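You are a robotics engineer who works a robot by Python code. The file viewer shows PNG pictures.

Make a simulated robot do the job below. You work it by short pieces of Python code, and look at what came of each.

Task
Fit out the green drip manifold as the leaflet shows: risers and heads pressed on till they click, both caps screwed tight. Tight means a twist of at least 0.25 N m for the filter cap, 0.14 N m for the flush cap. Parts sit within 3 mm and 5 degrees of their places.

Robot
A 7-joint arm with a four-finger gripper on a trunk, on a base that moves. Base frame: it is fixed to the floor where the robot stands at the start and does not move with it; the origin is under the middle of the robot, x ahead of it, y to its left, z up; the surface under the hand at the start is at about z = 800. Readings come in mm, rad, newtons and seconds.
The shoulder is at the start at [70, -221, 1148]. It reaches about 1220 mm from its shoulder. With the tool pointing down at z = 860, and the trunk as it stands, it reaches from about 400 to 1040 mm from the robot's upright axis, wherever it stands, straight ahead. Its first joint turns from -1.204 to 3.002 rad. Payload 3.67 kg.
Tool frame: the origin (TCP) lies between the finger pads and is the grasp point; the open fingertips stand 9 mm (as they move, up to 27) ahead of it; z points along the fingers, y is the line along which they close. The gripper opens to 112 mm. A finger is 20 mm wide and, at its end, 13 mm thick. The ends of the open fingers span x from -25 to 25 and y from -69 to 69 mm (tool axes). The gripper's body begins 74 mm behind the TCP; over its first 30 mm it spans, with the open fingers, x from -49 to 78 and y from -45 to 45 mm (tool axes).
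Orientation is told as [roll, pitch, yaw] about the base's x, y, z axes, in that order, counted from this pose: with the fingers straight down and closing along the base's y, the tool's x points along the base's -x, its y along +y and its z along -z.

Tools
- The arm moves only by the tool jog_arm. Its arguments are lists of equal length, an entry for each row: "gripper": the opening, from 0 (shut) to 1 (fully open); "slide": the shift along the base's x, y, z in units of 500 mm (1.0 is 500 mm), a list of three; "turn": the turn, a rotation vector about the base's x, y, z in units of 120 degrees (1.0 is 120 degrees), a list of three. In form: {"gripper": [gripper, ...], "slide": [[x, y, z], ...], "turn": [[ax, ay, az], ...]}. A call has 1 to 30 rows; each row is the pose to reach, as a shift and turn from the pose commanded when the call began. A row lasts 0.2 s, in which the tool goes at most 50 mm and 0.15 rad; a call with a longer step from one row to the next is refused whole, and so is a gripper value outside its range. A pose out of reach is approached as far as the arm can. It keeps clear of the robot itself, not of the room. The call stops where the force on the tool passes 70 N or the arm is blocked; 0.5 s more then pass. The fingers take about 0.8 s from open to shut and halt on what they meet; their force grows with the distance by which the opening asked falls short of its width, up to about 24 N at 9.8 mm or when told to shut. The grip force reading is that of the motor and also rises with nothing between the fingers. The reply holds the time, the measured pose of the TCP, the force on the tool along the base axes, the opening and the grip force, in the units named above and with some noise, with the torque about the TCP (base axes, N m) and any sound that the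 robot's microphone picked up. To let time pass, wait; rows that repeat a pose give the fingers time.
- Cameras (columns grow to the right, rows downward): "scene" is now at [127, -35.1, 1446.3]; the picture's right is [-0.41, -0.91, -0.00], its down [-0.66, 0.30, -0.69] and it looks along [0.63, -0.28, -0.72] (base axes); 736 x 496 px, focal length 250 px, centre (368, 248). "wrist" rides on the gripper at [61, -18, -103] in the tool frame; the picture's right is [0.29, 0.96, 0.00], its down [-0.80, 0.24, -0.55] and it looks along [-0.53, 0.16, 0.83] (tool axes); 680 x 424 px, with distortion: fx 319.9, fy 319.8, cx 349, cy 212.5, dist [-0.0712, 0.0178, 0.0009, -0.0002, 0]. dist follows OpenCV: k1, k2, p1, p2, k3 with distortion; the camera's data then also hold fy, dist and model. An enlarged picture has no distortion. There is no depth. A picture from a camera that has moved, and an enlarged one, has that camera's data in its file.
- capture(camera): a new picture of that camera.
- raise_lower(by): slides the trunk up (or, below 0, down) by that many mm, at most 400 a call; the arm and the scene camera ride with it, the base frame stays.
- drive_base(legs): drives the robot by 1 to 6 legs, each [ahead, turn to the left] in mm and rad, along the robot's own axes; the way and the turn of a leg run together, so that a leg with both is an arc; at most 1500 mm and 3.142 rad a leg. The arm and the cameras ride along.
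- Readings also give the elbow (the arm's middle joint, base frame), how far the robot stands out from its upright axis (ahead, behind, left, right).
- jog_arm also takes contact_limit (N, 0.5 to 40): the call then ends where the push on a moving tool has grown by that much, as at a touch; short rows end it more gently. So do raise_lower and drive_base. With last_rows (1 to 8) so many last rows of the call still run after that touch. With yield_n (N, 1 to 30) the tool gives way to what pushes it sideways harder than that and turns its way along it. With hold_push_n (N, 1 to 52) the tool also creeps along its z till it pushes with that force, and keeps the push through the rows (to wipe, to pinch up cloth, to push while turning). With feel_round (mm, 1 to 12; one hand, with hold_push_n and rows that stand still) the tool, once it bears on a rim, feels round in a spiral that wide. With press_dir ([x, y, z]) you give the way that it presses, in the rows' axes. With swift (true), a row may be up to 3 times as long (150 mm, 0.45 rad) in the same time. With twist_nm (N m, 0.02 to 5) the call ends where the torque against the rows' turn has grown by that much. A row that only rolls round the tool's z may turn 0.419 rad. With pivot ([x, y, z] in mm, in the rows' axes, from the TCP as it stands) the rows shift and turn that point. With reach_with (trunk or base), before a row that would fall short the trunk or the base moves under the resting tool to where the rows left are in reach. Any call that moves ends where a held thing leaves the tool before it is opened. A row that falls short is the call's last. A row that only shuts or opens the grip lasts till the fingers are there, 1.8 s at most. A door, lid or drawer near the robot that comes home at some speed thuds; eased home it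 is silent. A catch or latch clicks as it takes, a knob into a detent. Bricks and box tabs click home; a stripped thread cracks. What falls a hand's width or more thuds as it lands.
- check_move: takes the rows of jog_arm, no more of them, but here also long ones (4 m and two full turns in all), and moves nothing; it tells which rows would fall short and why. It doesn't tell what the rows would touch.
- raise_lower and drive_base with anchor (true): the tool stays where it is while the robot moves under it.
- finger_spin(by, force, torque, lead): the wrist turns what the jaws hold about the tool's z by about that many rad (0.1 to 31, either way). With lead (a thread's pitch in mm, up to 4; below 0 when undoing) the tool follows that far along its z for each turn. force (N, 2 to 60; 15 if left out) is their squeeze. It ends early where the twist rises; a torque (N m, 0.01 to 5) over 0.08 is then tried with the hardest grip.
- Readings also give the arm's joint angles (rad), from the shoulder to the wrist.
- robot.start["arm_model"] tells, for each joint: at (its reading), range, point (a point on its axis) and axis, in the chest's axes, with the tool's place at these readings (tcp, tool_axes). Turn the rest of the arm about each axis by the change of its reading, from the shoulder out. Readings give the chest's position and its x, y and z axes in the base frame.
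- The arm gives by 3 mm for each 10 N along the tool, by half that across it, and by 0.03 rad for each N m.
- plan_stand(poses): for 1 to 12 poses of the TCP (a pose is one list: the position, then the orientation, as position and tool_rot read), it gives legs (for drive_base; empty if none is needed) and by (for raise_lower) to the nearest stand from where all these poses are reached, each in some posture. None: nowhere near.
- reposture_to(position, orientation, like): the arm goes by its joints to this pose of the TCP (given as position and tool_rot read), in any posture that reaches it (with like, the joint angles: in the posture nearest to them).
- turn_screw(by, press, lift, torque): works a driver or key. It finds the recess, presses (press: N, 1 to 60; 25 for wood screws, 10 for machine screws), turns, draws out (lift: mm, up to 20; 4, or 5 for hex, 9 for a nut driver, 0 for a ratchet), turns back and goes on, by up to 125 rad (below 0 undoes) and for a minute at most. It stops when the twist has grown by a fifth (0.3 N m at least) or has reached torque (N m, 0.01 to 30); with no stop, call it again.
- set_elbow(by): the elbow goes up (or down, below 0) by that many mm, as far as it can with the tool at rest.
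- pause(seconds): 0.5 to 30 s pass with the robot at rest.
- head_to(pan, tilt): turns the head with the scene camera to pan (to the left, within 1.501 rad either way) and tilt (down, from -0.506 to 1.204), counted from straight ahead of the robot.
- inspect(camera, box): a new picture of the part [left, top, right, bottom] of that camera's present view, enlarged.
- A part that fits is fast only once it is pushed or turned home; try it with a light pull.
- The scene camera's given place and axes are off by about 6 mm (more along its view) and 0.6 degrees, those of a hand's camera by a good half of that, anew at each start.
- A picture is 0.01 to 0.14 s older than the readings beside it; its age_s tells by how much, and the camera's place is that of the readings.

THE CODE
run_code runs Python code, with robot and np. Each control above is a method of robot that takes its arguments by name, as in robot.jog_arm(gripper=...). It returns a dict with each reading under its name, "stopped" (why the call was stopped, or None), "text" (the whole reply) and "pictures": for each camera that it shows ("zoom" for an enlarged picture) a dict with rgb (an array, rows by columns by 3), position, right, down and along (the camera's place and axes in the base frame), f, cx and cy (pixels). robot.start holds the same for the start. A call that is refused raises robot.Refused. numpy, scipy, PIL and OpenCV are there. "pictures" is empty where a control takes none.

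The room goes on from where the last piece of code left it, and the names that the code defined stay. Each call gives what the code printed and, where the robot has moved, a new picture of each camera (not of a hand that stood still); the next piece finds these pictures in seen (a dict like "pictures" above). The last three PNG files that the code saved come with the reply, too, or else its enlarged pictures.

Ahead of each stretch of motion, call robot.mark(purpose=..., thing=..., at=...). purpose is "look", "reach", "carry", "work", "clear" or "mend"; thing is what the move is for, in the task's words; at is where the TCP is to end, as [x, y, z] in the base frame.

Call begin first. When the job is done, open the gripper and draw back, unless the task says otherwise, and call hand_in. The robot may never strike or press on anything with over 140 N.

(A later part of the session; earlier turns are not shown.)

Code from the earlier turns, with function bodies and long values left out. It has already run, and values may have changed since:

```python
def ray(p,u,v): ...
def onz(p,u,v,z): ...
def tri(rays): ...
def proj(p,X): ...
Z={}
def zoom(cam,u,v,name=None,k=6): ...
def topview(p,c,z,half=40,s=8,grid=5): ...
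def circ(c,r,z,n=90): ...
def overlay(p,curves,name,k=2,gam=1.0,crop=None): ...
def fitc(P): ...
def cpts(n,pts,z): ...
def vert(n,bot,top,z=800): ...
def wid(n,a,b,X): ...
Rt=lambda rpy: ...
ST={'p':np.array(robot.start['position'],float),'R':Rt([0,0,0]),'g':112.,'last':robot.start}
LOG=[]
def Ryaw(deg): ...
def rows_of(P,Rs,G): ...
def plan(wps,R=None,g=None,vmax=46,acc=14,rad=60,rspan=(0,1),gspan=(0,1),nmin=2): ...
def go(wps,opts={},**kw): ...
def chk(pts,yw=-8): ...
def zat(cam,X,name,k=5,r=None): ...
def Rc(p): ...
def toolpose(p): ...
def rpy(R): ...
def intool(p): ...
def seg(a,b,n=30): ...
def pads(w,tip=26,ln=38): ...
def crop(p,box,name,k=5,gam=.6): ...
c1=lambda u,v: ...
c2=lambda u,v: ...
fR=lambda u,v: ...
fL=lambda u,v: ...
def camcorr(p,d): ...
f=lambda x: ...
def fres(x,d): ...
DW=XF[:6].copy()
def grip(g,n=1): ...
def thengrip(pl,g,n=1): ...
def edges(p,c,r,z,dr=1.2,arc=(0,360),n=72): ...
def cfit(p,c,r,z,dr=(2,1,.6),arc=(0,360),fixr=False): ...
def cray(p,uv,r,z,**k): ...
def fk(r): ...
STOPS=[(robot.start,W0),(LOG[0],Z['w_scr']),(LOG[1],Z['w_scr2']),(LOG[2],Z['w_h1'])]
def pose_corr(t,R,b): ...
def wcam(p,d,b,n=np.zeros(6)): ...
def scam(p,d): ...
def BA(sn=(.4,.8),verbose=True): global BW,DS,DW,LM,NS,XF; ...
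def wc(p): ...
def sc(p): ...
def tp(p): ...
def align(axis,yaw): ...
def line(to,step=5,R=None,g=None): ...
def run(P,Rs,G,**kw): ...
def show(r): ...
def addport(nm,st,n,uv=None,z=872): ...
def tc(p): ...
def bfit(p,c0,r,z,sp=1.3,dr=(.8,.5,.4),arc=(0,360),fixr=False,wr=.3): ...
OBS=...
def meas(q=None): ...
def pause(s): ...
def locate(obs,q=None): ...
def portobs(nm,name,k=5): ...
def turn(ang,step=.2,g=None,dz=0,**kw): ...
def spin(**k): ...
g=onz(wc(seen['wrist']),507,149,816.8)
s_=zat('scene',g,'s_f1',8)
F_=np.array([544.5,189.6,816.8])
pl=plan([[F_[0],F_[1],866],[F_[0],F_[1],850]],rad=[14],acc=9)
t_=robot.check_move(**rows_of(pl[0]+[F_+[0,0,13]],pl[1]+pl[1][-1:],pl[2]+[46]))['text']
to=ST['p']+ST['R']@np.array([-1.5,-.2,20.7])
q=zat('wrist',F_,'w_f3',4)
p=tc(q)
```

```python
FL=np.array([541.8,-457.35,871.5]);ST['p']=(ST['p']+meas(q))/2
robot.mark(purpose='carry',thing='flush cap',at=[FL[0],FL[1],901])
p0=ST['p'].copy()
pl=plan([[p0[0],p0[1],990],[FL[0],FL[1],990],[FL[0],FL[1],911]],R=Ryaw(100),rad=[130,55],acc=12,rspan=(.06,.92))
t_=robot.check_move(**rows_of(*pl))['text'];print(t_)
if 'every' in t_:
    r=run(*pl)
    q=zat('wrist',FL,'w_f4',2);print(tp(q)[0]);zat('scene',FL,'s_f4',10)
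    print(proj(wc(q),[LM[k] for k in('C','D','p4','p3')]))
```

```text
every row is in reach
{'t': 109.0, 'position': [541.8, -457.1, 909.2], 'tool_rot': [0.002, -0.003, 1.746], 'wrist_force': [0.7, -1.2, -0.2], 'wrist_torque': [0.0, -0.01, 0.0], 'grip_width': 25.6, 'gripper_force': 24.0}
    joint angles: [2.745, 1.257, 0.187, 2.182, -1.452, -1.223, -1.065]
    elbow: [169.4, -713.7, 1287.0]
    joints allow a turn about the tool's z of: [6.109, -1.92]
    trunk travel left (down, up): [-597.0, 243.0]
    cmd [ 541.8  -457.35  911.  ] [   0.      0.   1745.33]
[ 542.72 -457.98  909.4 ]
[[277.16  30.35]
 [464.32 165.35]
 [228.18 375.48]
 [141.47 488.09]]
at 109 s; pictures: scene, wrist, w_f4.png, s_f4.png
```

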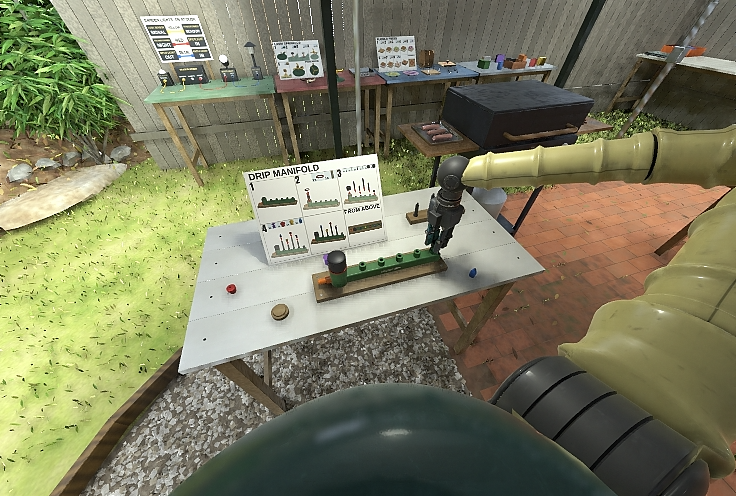

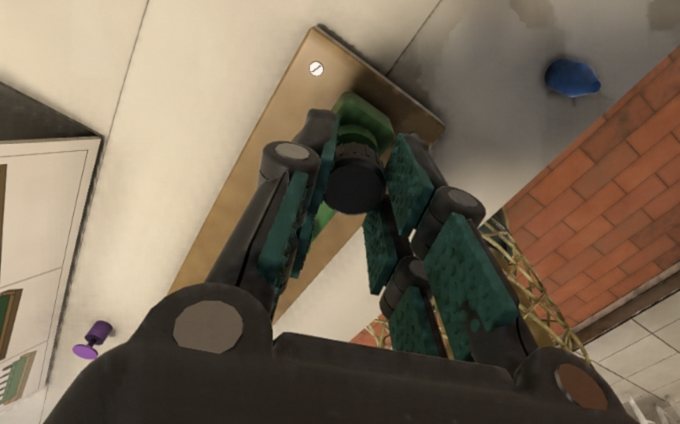

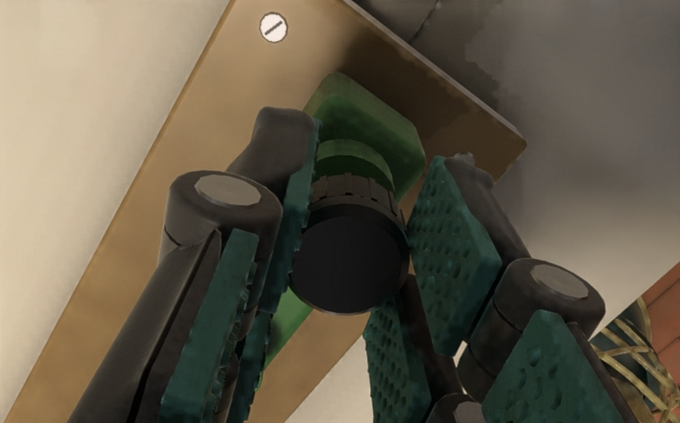

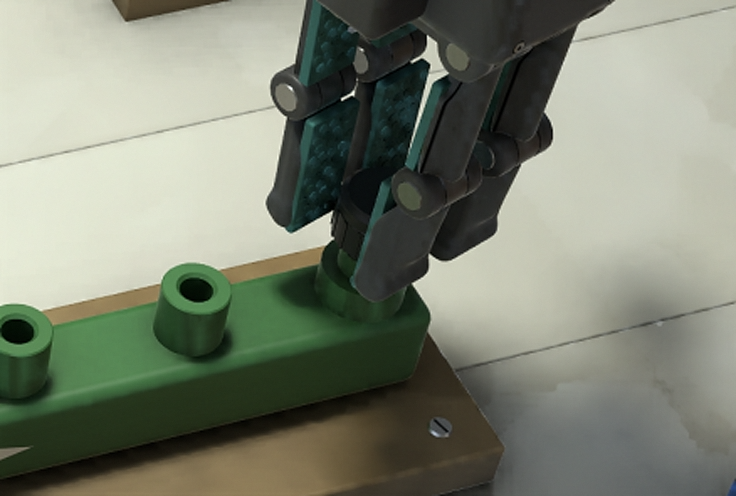

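```python
t,R,n=locate([('C','w_f4',273.3,27.5,1)])
q=zat('wrist',FL,'w_f5',5);zat('wrist',[439,-545,815],'w_blue',5)
p=wcam(q,DW,BW,n)
for z in (863,864):print(bfit(p,FL,13.7,z,arc=(-130,-30),sp=.5,fixr=True))
print(bfit(tc(q),[0,0],12,13.5,wr=0))
overlay(p,[circ(FL,13.9,863.5),circ(FL,13.9,851.5)],'o1',gam=.5)
```

```text
loc [ 541.64 -457.71  909.27] [   1.7    -2.37 1745.54] cost 2.2
(array([ 541.58, -457.3 ,  863.  ]), 13.7, 0.037, 72)
(array([ 541.78, -457.59,  864.  ]), 13.7, 0.037, 72)
(array([ 0.11,  0.04, 13.5 ]), 12.03, 0.022, 50)
at 109 s; pictures: w_f5.png, w_blue.png, o1.png
```

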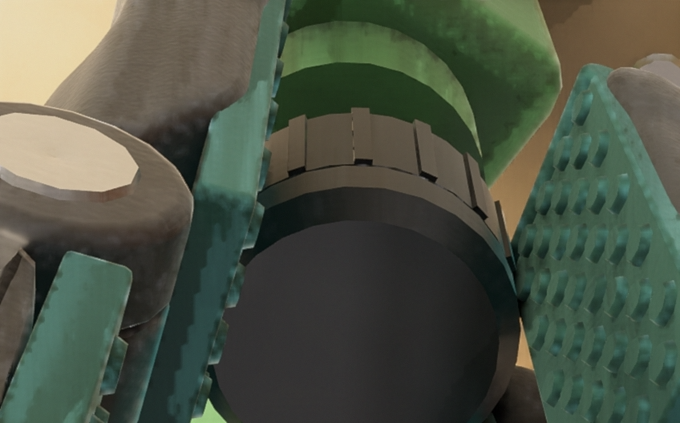

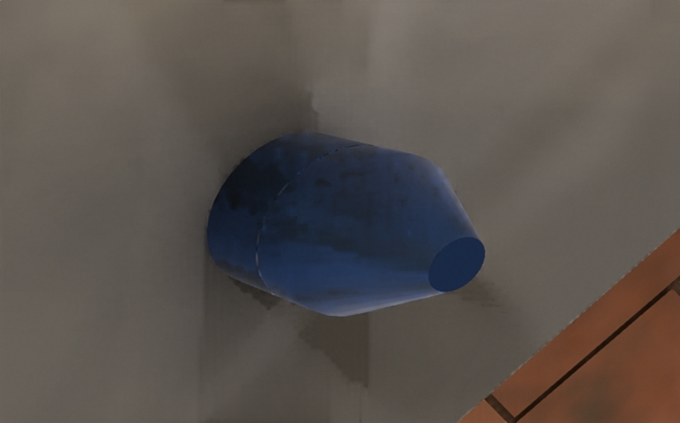

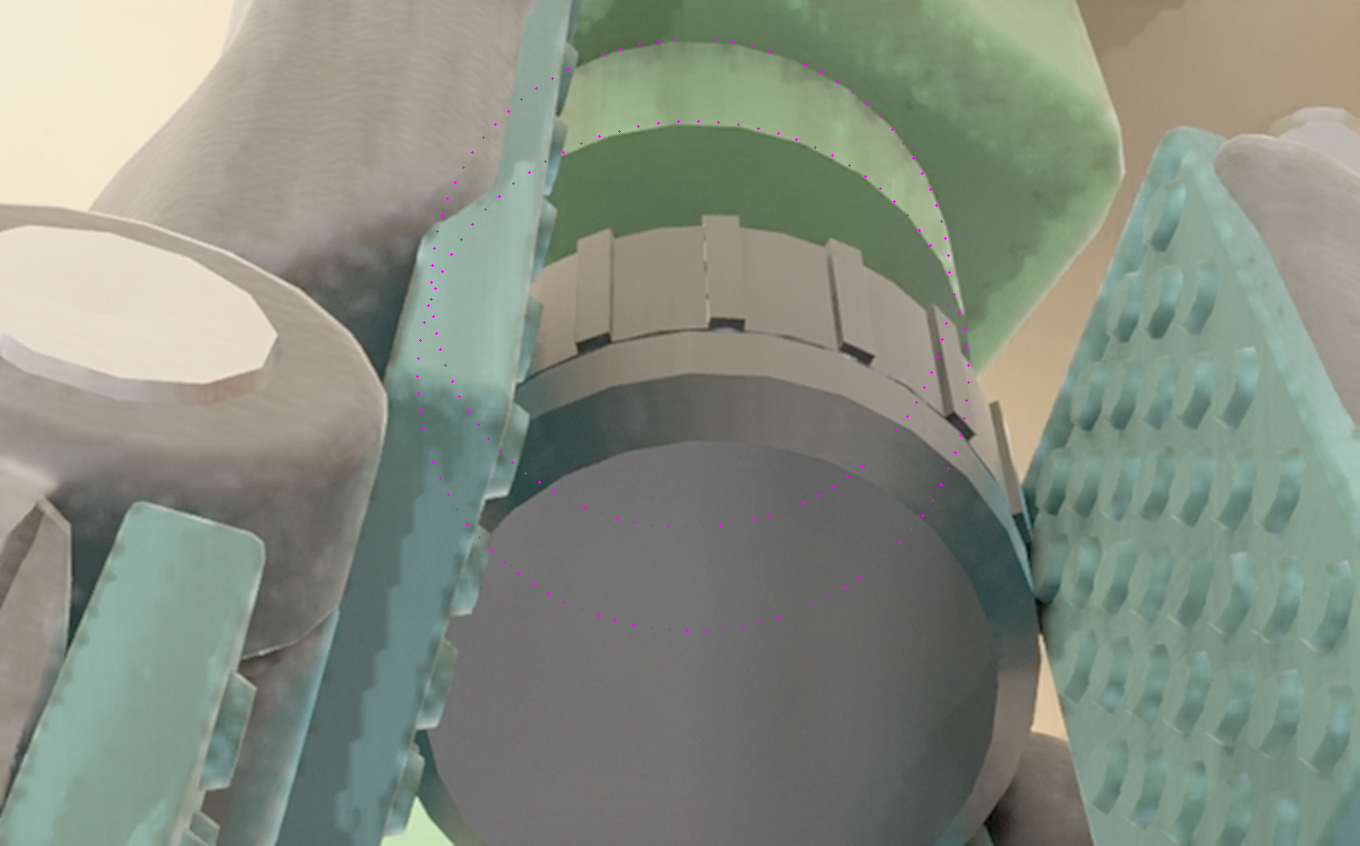

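```python
NB=n.copy();ST['p']=t.copy();c=t+[0,.2,0]
P=[np.r_[c[:2],z] for z in (907,904,901,898,895)]
r=run(P,[ST['R']]*len(P),[14]*len(P),contact_limit=4)
q=zat('wrist',FL,'w_f6',2);print(tp(q)[0]);zat('scene',FL,'s_f6',10)
print(bfit(tc(q),[0,0],13.7,meas(q)[2]-863.5,arc=(-50,40),sp=.5,fixr=True))
```

```text
{'t': 110.5, 'position': [541.4, -455.7, 900.4], 'tool_rot': [0.005, -0.003, 1.746], 'wrist_force': [-1.6, -1.7, -0.5], 'wrist_torque': [0.03, 0.03, -0.04], 'grip_width': 25.6, 'gripper_force': 23.9}
    joint angles: [2.726, 1.248, 0.185, 2.18, -1.457, -1.206, -1.061]
    elbow: [172.4, -711.3, 1291.0]
    joints allow a turn about the tool's z of: [6.283, -1.92]
    trunk travel left (down, up): [-597.0, 243.0]
    stopped in row 5: the force on the tool changed by as much as was asked; the commanded pose now lies on the row's line, as far along as the tool got
    cmd [ 541.64 -457.51  900.4 ] [   0.      0.   1745.33]
[ 540.89 -456.9   900.71]
(array([ 0.85, -0.25, 37.05]), 13.7, 0.023, 72)
at 111 s; pictures: scene, wrist, w_f6.png, s_f6.png
```

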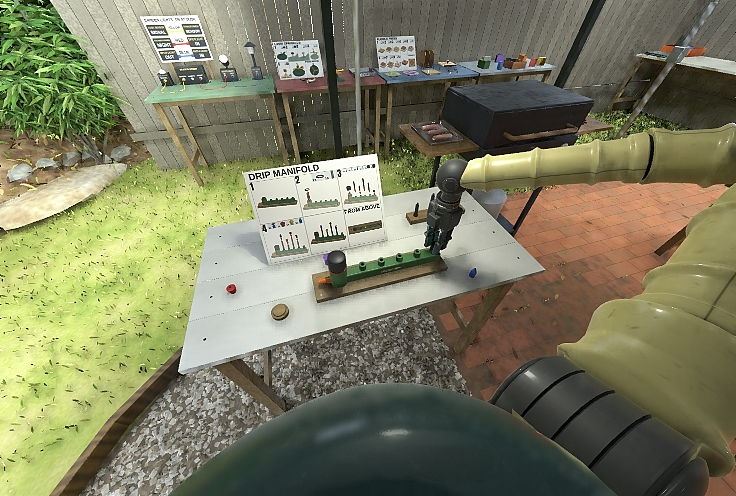

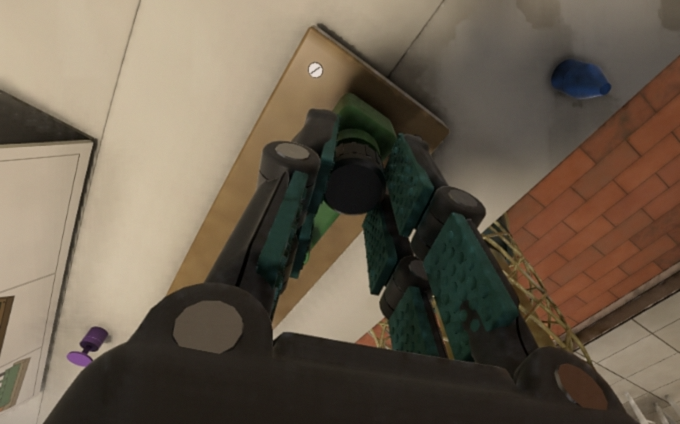

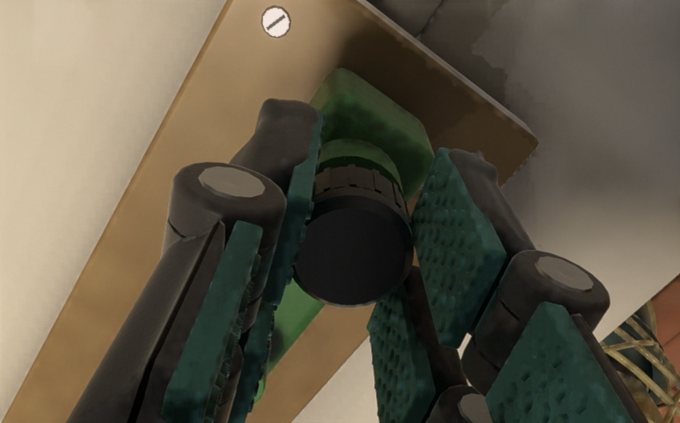

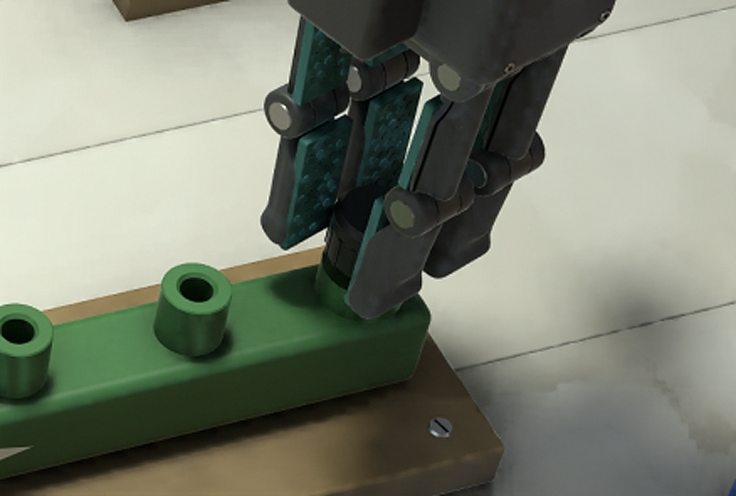

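```python
robot.mark(purpose='work',thing='flush cap',at=[FL[0],FL[1],894])
r=turn(5.4,.22,hold_push_n=5,twist_nm=.12)
q=zat('wrist',FL,'w_f7',2);print(tp(q)[0]);zat('scene',FL,'s_f7',10);
```

```text
{'t': 115.9, 'position': [540.8, -456.7, 898.9], 'tool_rot': [0.0, 0.004, 2.635], 'wrist_force': [-1.1, 0.2, 5.4], 'wrist_torque': [-0.05, 0.05, 0.03], 'grip_width': 25.2, 'gripper_force': 23.4}
    joint angles: [2.571, 0.211, -0.417, 2.183, 0.169, -0.358, 3.03]
    elbow: [369.7, -346.1, 1556.0]
    joints allow a turn about the tool's z of: [0.873, -6.283]
    trunk travel left (down, up): [-597.0, 243.0]
[ 540.99 -456.64  897.98]
[ 541.19 -456.59  897.06]
at 116 s; pictures: scene, wrist, w_f7.png, s_f7.png
```

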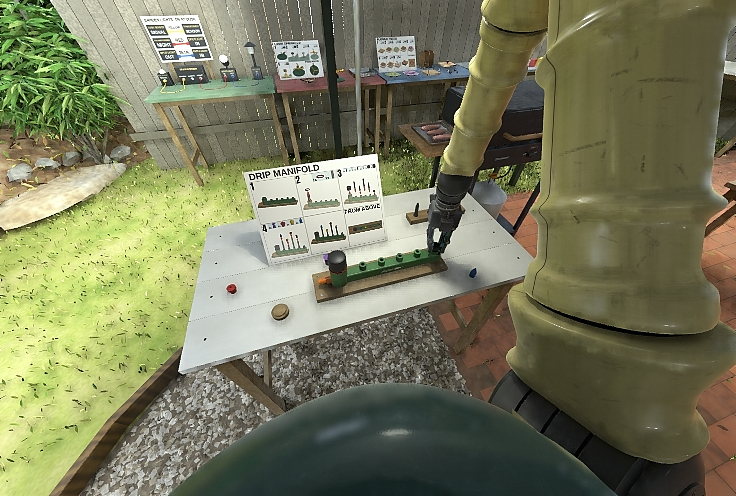

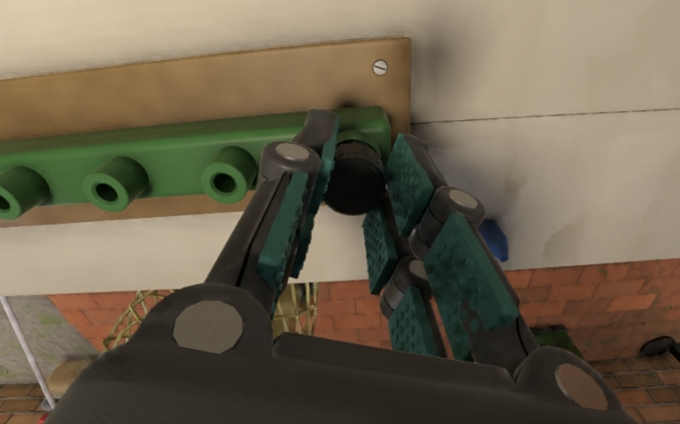

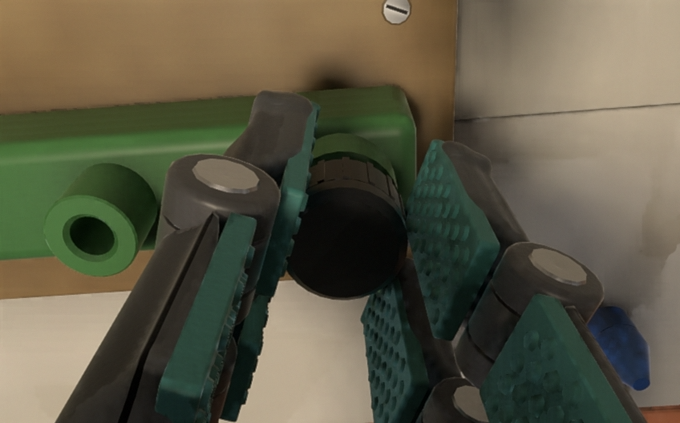

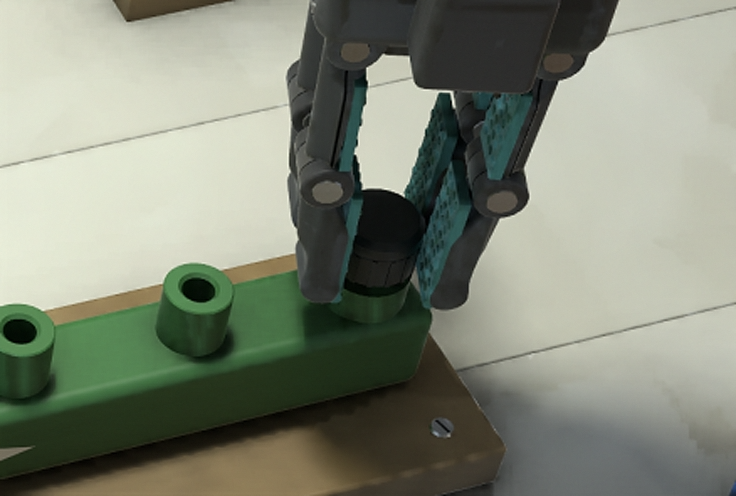

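```python
STOPS.append((LOG[-1],Z['w_f7']));k=len(STOPS)-1
for nm in('p4','p3'):
    zat('wrist',LM[nm],'w10'+nm,5);addport(nm,k,'w10'+nm,z=871.6)
OBS.append(('C',k,'w_f7',396.5,10,1.5))
STOPS.append((LOG[-3],Z['w_f4']));OBS.append(('C',k+1,'w_f4',273.3,27.5,1))
BA(sn=(.7,.8))
print(pose_corr(*toolpose(Z['w_f7']),BW+NS[k])[0]);print(bfit(tc(Z['w_f7']),[0,0],12,13.5,wr=0))
```

```text
p4 w10p4 (array([ 550.65, -398.24,  871.6 ]), np.float64(6.3487139156413335), 0.020522490228930934, 69)
p3 w10p3 (array([ 558.75, -339.56,  871.6 ]), np.float64(6.3281465756466595), 0.03807924724118994, 72)
cost 47.969595412254 172
[ 1.58 -3.6   0.44 -5.69 -0.64 -4.01]
[-0.4   0.97 -0.26  0.84 -0.18  0.57]
[-1.07  1.95  1.36  0.06 -1.63 -3.93]
[[-0.67 -0.49 -0.07 -0.26 -0.47 -0.11]
 [-0.33  0.45  0.69  0.46  0.31  0.17]
 [ 0.6   0.01 -0.29 -0.02  0.28 -0.36]
 [ 0.96  0.44  0.89 -0.08  0.71 -0.3 ]
 [-0.36 -1.    0.11  0.33 -0.57 -0.35]
 [ 0.29 -0.35  0.53  0.03 -0.02 -0.01]
 [-0.27  0.89 -0.3  -0.02  0.04  0.13]
 [ 0.9  -0.02  0.02 -0.31  0.01  0.59]
 [-0.76 -0.87 -0.67  0.21 -0.16  0.4 ]
 [ 0.18  0.12 -1.12 -0.14  0.04 -0.11]
 [-0.55  0.82  0.22 -0.2  -0.16 -0.06]]
[ 0.07  0.06  0.13  0.06 -0.46 -0.02  0.21  0.24 -0.03  0.02  0.05 -0.06  0.28 -0.15 -0.01 -0.13  0.13  0.04  0.16 -0.37  0.37 -0.04  0.42  1.16  1.55  1.15
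 -0.32  0.18 -0.25  0.11 -0.94 -0.08 -0.71 -0.08  0.32 -0.06 -0.82 -0.44 -0.18 -0.92  0.16  0.08  0.23  0.09  0.01  0.02 -0.04  0.18  0.3  -0.11  0.42  0.37
 -0.23 -0.06  0.19 -0.23  0.3   0.2  -0.01 -0.02 -0.08 -0.04 -0.16 -0.04 -0.03 -0.13 -0.11  0.1  -0.38 -0.32 -0.04  0.45  0.15  0.09 -0.15  0.05  0.08 -0.24
 -0.35  0.09  0.08 -0.1  -0.06  0.01 -0.1  -0.14  0.31  0.72 -0.25 -0.12  0.06  0.04 -0.08  0.1   0.28 -0.86  0.63  0.16]
A [628.77 -87.82 818.01]
B [557.44 -77.94 818.  ]
C [ 575.01 -479.84  818.01]
D [ 503.86 -470.25  818.01]
H [ 583.46 -146.41  897.23]
fl [ 541.92 -457.41  871.45]
p1 [ 574.45 -219.62  871.68]
p2 [ 566.31 -279.01  871.68]
p3 [ 558.21 -338.54  871.68]
p4 [ 550.06 -397.83  871.68]
ring [559.85  44.77 815.87]
t1 [702.38 225.18 799.49]
t2 [ 567.85 -761.8   799.49]
[ 541.13 -456.86  898.33]
(array([ 0.35, -0.47, 13.5 ]), 12.16, 0.087, 70)
at 116 s; pictures: w10p4.png, w10p3.png
```

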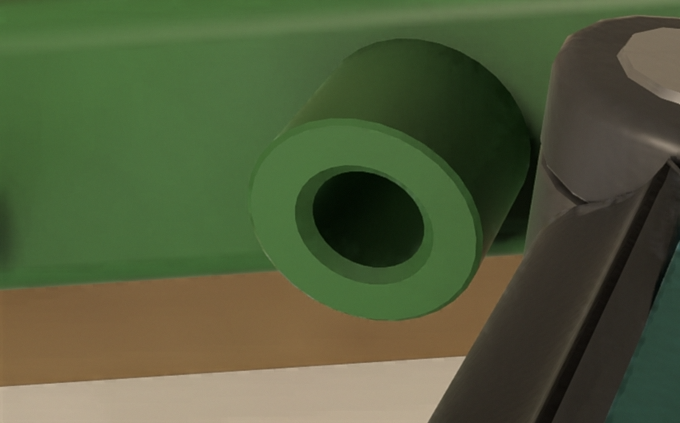

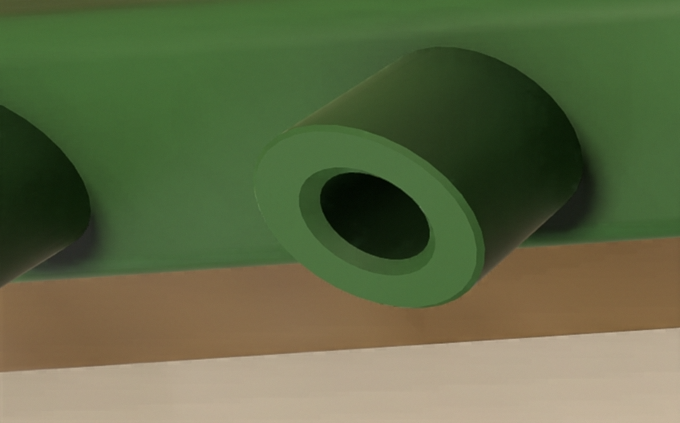

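```python
r=spin(by=18,force=20,torque=.22,lead=2.2)
zat('scene',FL,'s_f8',10);q=zat('wrist',FL,'w_f8',3)
crop(Z['s_f8'],[280,160,480,350],'c1',5,.5)
```

```text
{'t': 155.5, 'position': [543.1, -459.2, 894.5], 'tool_rot': [-0.013, 0.007, -1.442], 'wrist_force': [0.4, -0.1, -1.0], 'wrist_torque': [0.01, -0.01, -0.05], 'grip_width': 38.9, 'gripper_force': 0.1}
    mean force: [-0.18, 0.67, 0.13]
    joint angles: [2.555, 0.208, -0.417, 2.171, 0.18, -0.375, 0.815]
    elbow: [376.5, -344.3, 1553.1]
    trunk travel left (down, up): [-597.0, 243.0]
    fingers rolled: 13.195
    strokes: 7
    stopped: the twist at the wrist rose to the torque asked for
[ 543.1  -458.75  893.97]
at 156 s; pictures: scene, wrist, s_f8.png, w_f8.png, c1.png
```

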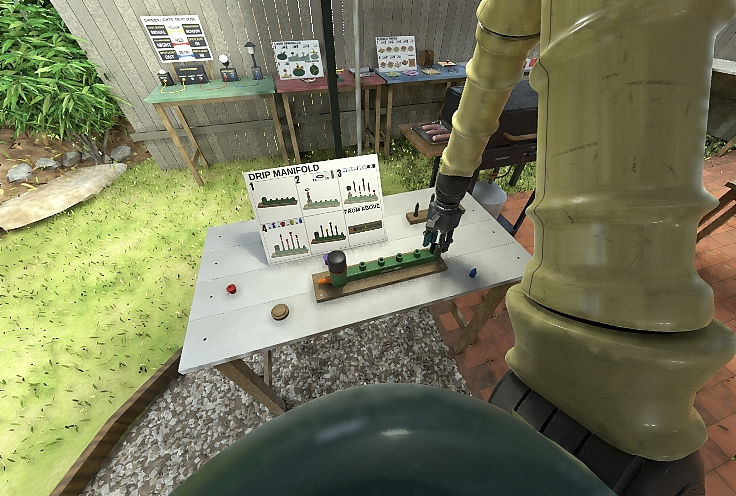

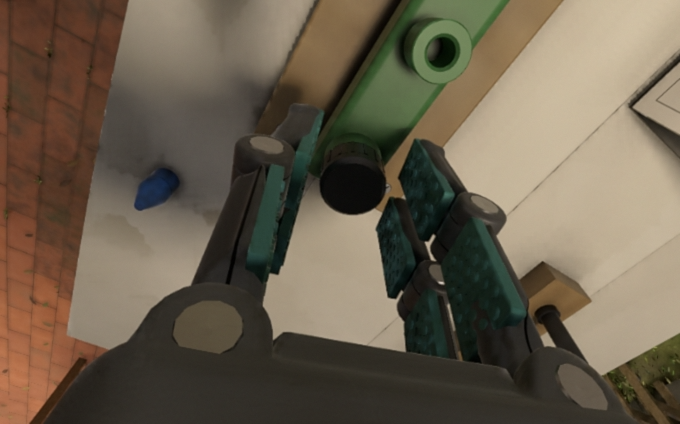

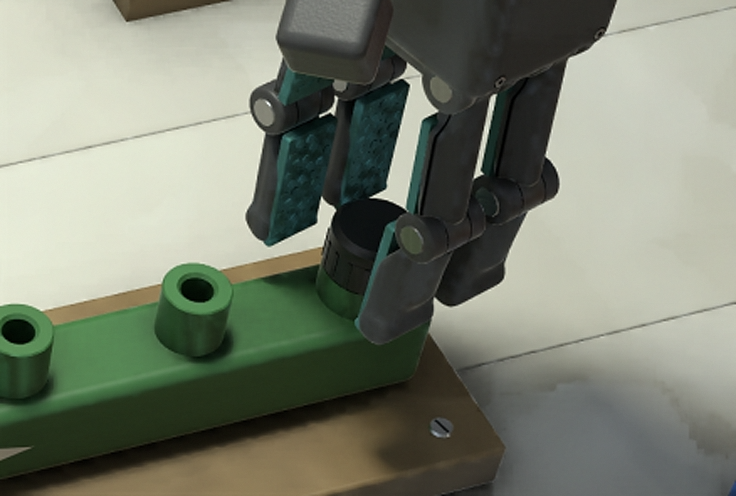

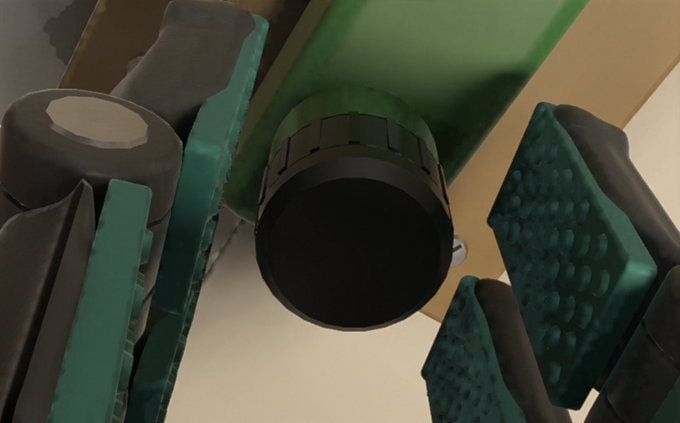

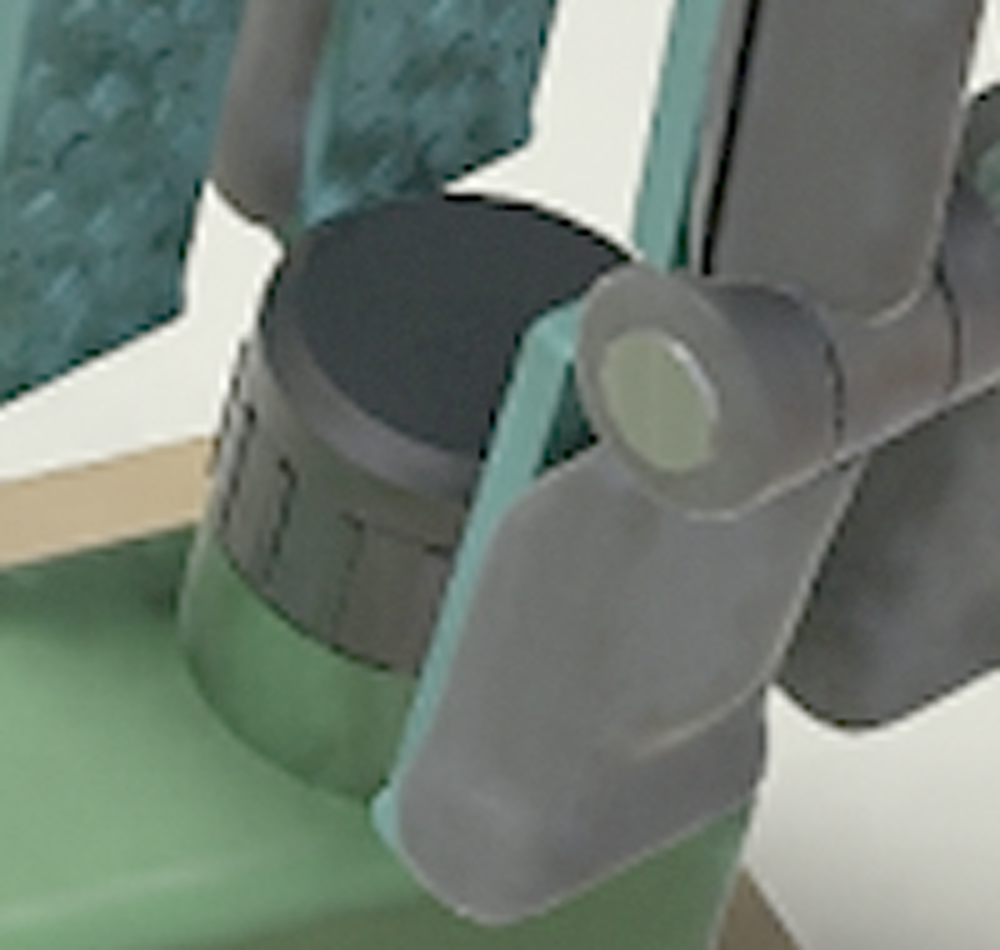

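```python
zat('wrist',[439,-545,815],'w_blue2',6);STOPS.append((LOG[-1],Z['w_f8']));k=len(STOPS)-1
zat('wrist',LM['p4'],'w11p4',5);addport('p4',k,'w11p4',z=871.6);KB2=k
Z['t']=sc(Z['s_rack']);RS=[]
for b,t_ in [((199,347),(215,249)),((309,325),(343,174)),((417,303),(471,97)),((523,282),(605,18))]:
    B,X,e=vert('t',b,t_,820.5);RS.append(X);print(B,X)
robot.mark(purpose='reach',thing='shortest riser',at=[RS[0][0],RS[0][1],860])
p0=ST['p'].copy();ST['R']=Rt(ST['last']['tool_rot'])
pl=plan([[p0[0],p0[1],945],[RS[0][0],RS[0][1],950],[RS[0][0],RS[0][1],918]],R=Ryaw(-8),g=36,rad=[28,22],acc=10,rspan=(.1,.85),gspan=(.2,.3))
t_=robot.check_move(**rows_of(*pl))['text'];print(t_)
if 'every' in t_:
    r=run(*pl)
    q=zat('wrist',RS[0]-[0,0,25],'w_a1',3);print(tp(q)[0]);zat('scene',RS[0],'s_a1',8)
```

```text
p4 w11p4 (array([ 550.36, -397.68,  871.6 ]), np.float64(6.423598140699083), 0.0037707972400342626, 72)
[ 756.11 -528.61  820.5 ] [ 756.27 -528.41  879.49]
[ 748.07 -588.01  820.5 ] [ 748.02 -588.07  909.71]
[ 740.25 -647.95  820.5 ] [ 740.48 -647.73  939.61]
[ 731.99 -707.89  820.5 ] [ 732.13 -707.77  970.17]
every row is in reach
{'t': 159.4, 'position': [756.0, -526.8, 917.1], 'tool_rot': [0.002, -0.003, -0.139], 'wrist_force': [0.0, 1.0, 0.1], 'wrist_torque': [0.0, -0.03, -0.01], 'grip_width': 35.4, 'gripper_force': 0.1}
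    joint angles: [2.4, 0.456, -0.145, 1.599, -0.332, -0.745, -0.035]
    elbow: [410.9, -455.8, 1467.6]
    joints allow a turn about the tool's z of: [4.014, -3.491]
    trunk travel left (down, up): [-597.0, 243.0]
    cmd [ 756.27 -528.41  918.  ] [   0.      0.   -139.63]
[ 756.56 -528.36  916.49]
at 159 s; pictures: scene, wrist, w11p4.png, w_a1.png, s_a1.png
```

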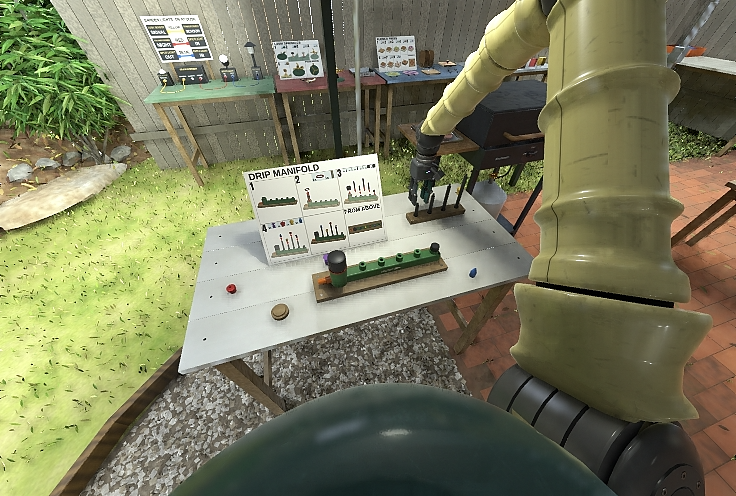

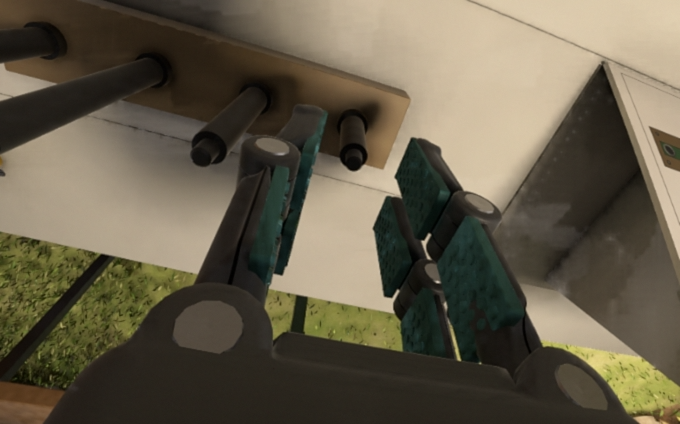

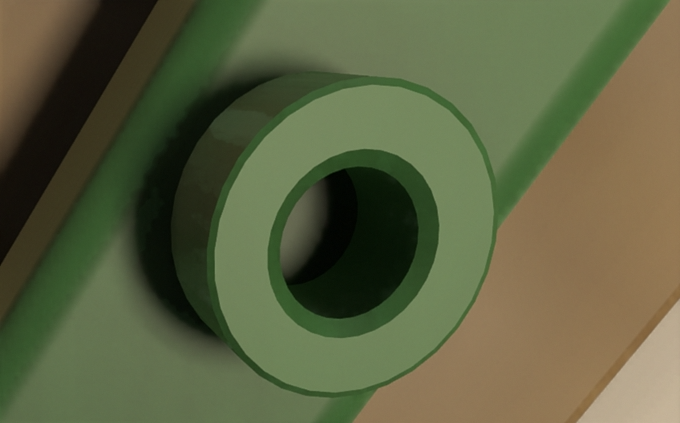

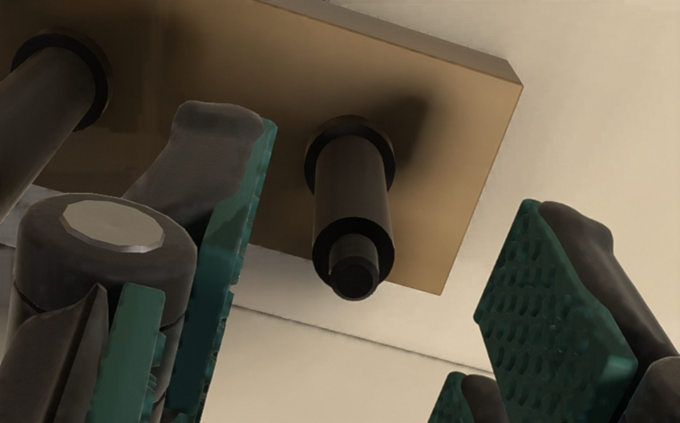

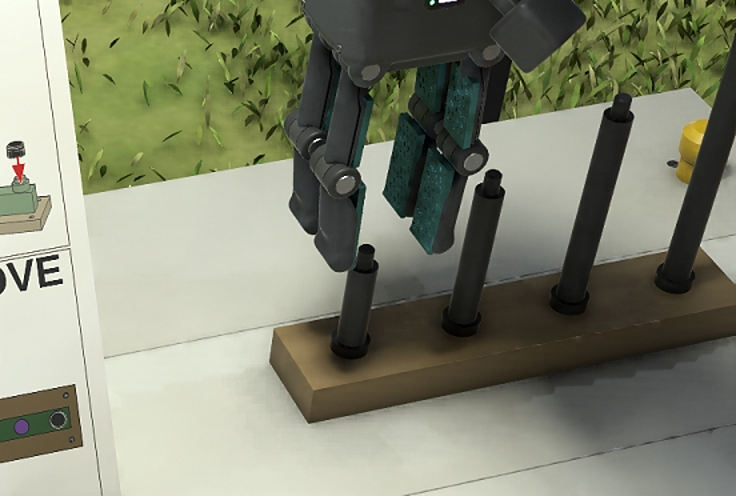

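```python
q=zat('wrist',RS[0]-[0,0,22],'w_a2',6);p=wc(q);c=RS[0]
overlay(p,[circ(c,3,879.5,40),circ(c,4,878,40),circ(c,6.5,869,60),circ(c,9,825,60)],'o1',gam=.45)
for r_,z,arc in((6.5,869,(30,330)),(9,825,(90,290)),(4,878,(-80,100))):print(bfit(p,c,r_,z,arc=arc,wr=0.05))
zat('wrist',RS[1]-[0,0,22],'w_a3',5);
```

```text
(array([ 755.89, -527.56,  869.  ]), 7.08, 0.014, 72)
(array([ 755.73, -527.6 ,  825.  ]), 9.59, 0.018, 72)
(array([ 755.83, -527.58,  878.  ]), 4.13, 0.02, 72)
at 159 s; pictures: w_a2.png, o1.png, w_a3.png
```

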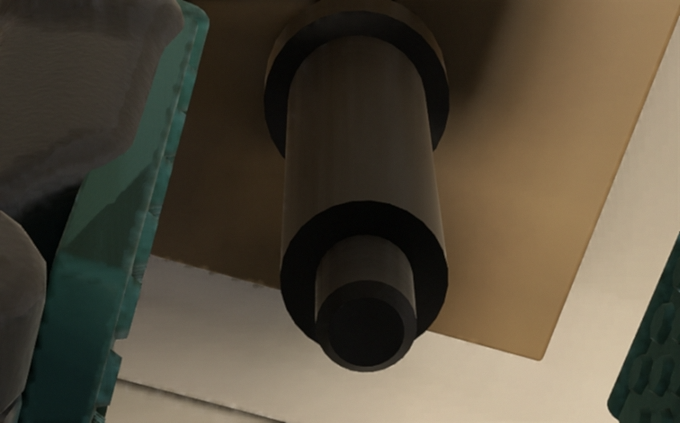

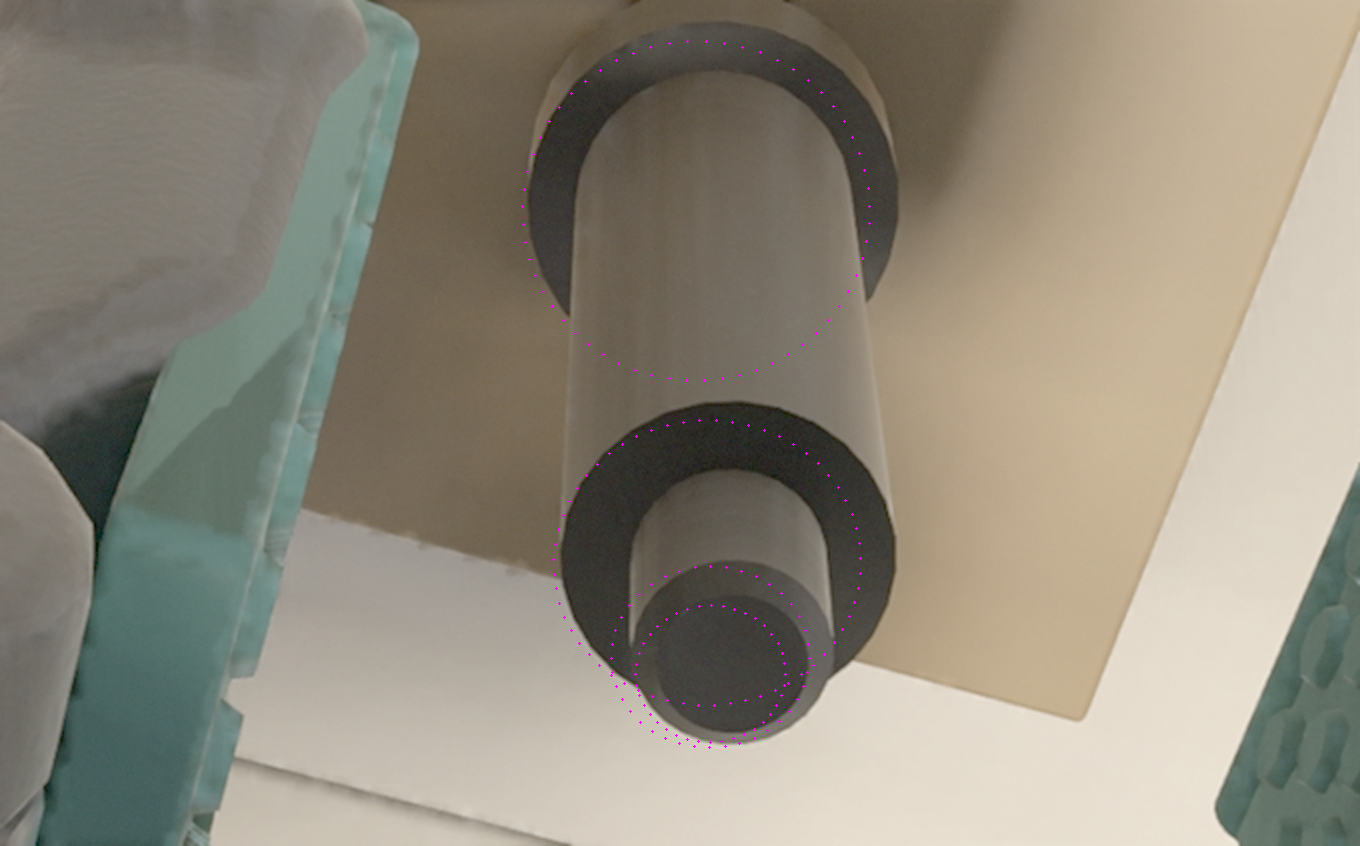

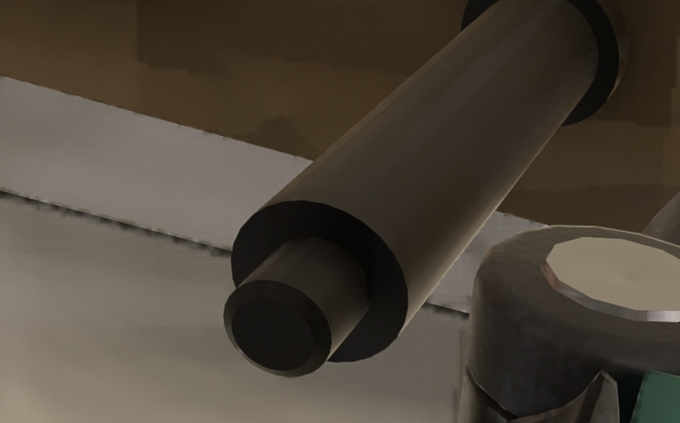

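```python
t,R=tp(q);ST['p']=t.copy();to=np.array([755.85,-527.6,858.])
r=run(*thengrip(plan([to+[0,0,40],to],g=28,acc=8),0,2))
q=zat('wrist',to,'w_a4',2.5);print(tp(q)[0]);zat('scene',to,'s_a4',10)
crop(q,[100,0,580,424],'c1',2,.5)
```

```text
{'t': 162.0, 'position': [755.3, -526.2, 860.1], 'tool_rot': [0.0, 0.004, -0.14], 'wrist_force': [0.9, 0.1, 0.7], 'wrist_torque': [0.05, 0.0, 0.01], 'grip_width': 8.2, 'gripper_force': 24.1}
    mean force: [0.26, 0.17, -0.09]
    joint angles: [2.314, 0.461, -0.133, 1.592, -0.33, -0.675, -0.035]
    elbow: [438.2, -454.0, 1437.1]
    joints allow a turn about the tool's z of: [4.014, -3.491]
    trunk travel left (down, up): [-597.0, 243.0]
    cmd [ 755.85 -527.6   858.  ] [   0.      0.   -139.63]
[ 755.88 -525.64  859.83]
at 162 s; pictures: scene, wrist, w_a4.png, s_a4.png, c1.png
```

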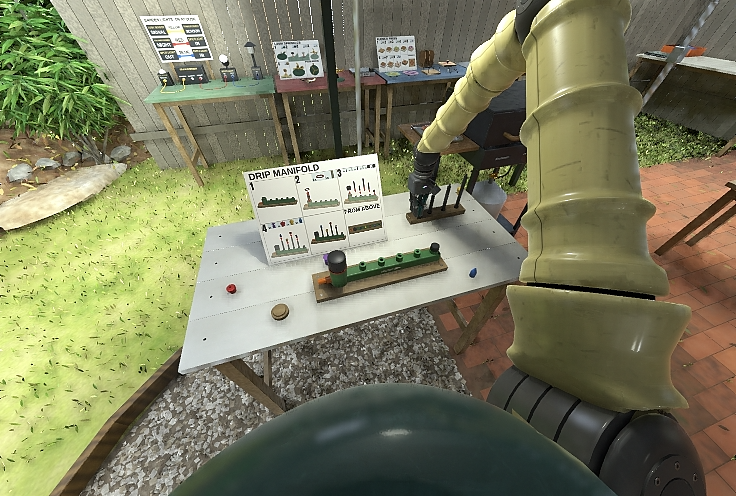

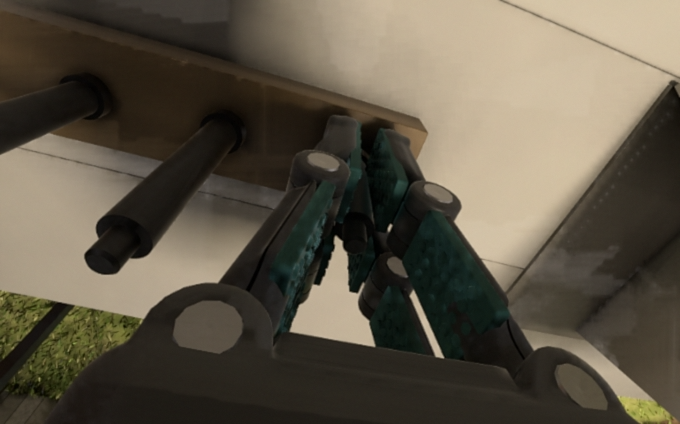

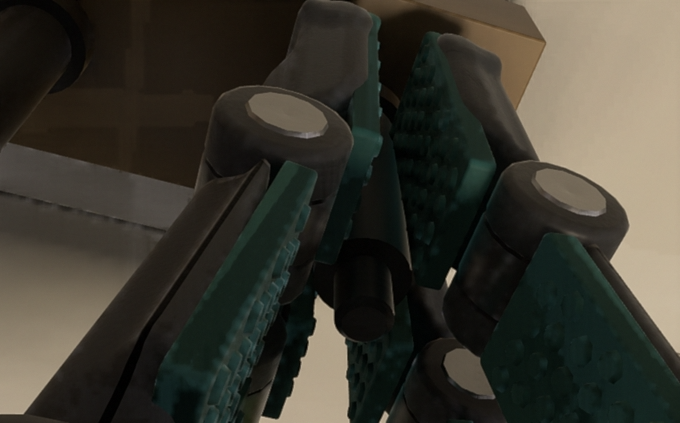

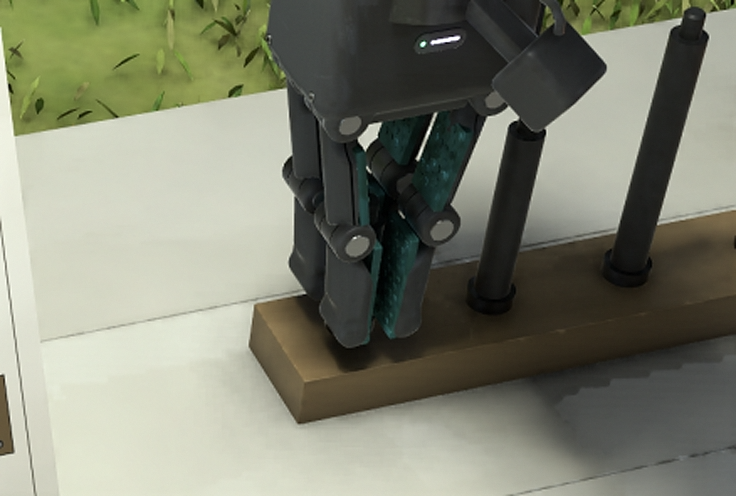

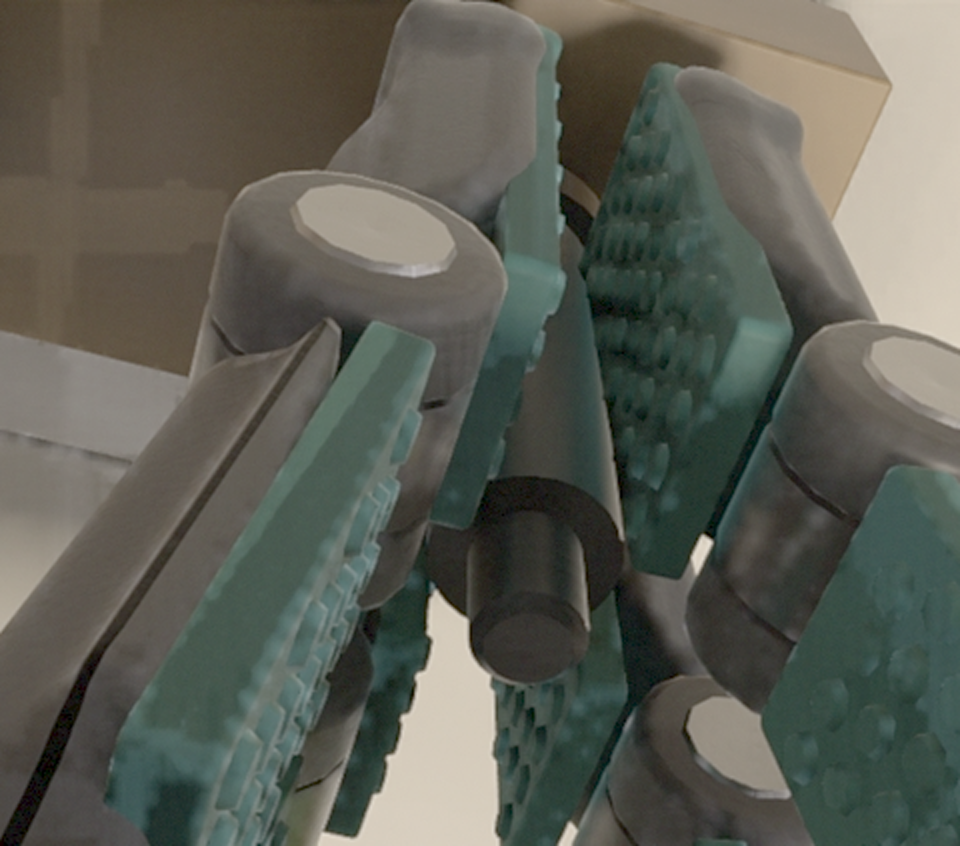

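```python
def held(q,ztop):
    p=tc(q);print('held: shoulder',bfit(p,[0,0],7.08,ztop+10.5,arc=(-30,130),fixr=True,sp=.6),'tip',bfit(p,[0,0],4.13,ztop+1.5,arc=(70,250),sp=.6,wr=.05))
held(q,-19.5)
def carry(tgt,zh,ztr,thing,zend,R=None,rad=None,via=[]):
    robot.mark(purpose='carry',thing=thing,at=[float(tgt[0]),float(tgt[1]),float(zend)])
    p0=ST['p'].copy();rad=rad or [max(10,ztr-p0[2]-35)]+[80]*len(via)+[max(8,(ztr-zh)*.7)]
    pl=plan([[p0[0],p0[1],ztr]]+via+[[tgt[0],tgt[1],ztr],[tgt[0],tgt[1],zh]],R=R,rad=rad,acc=9,rspan=(.15,.85))
    t_=robot.check_move(**rows_of(*pl))['text'];print(t_);assert 'every' in t_
    return run(*pl)
ST['p']=(ST['p']+meas(q))/2
r=carry(LM['p2'],938,968,'shortest riser',911)
q=zat('wrist',LM['p2'],'w_a5',2.5);print(tp(q)[0]);zat('scene',LM['p2']+[0,0,15],'s_a5',10);held(q,-19.5)
```

```text
held: shoulder (array([ 0.21,  0.1 , -9.  ]), 7.08, 0.123, 72) tip (array([ -0.06,  -0.04, -18.  ]), 4.33, 0.134, 71)
every row is in reach
{'t': 165.2, 'position': [567.4, -277.1, 939.2], 'tool_rot': [0.0, 0.004, -0.14], 'wrist_force': [-0.4, 0.8, -0.6], 'wrist_torque': [0.03, 0.02, 0.01], 'grip_width': 8.2, 'gripper_force': 24.3}
    joint angles: [2.653, 0.134, -0.051, 2.244, -0.239, -0.414, 0.251]
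    elbow: [344.0, -291.1, 1589.6]
    joints allow a turn about the tool's z of: [2.094, -4.189]
    trunk travel left (down, up): [-597.0, 243.0]
    cmd [ 566.31 -279.01  938.  ] [   0.      0.   -139.63]
[ 567.87 -277.15  938.33]
Traceback (most recent call last):
  File "code64", line 13, in <module>
    q=zat('wrist',LM['p2'],'w_a5',2.5);print(tp(q)[0]);zat('scene',LM['p2']+[0,0,15],'s_a5',10);held(q,-19.5)
                                                                                                ~~~~^^^^^^^^^
  File "code64", line 3, in held
    p=tc(q);print('held: shoulder',bfit(p,[0,0],7.08,ztop+10.5,arc=(-30,130),fixr=True,sp=.6),'tip',bfit(p,[0,0],4.13,ztop+1.5,arc=(70,250),sp=.6,wr=.05))
                                                                                                    ~~~~^^^^^^^^^^^^^^^^^^^^^^^^^^^^^^^^^^^^^^^^^^^^^^^^^
  File "code29", line 11, in bfit
    return best[1:]
           ~~~~^^^^
TypeError: 'NoneType' object is not subscriptable
at 165 s; pictures: scene, wrist, w_a5.png, s_a5.png
```

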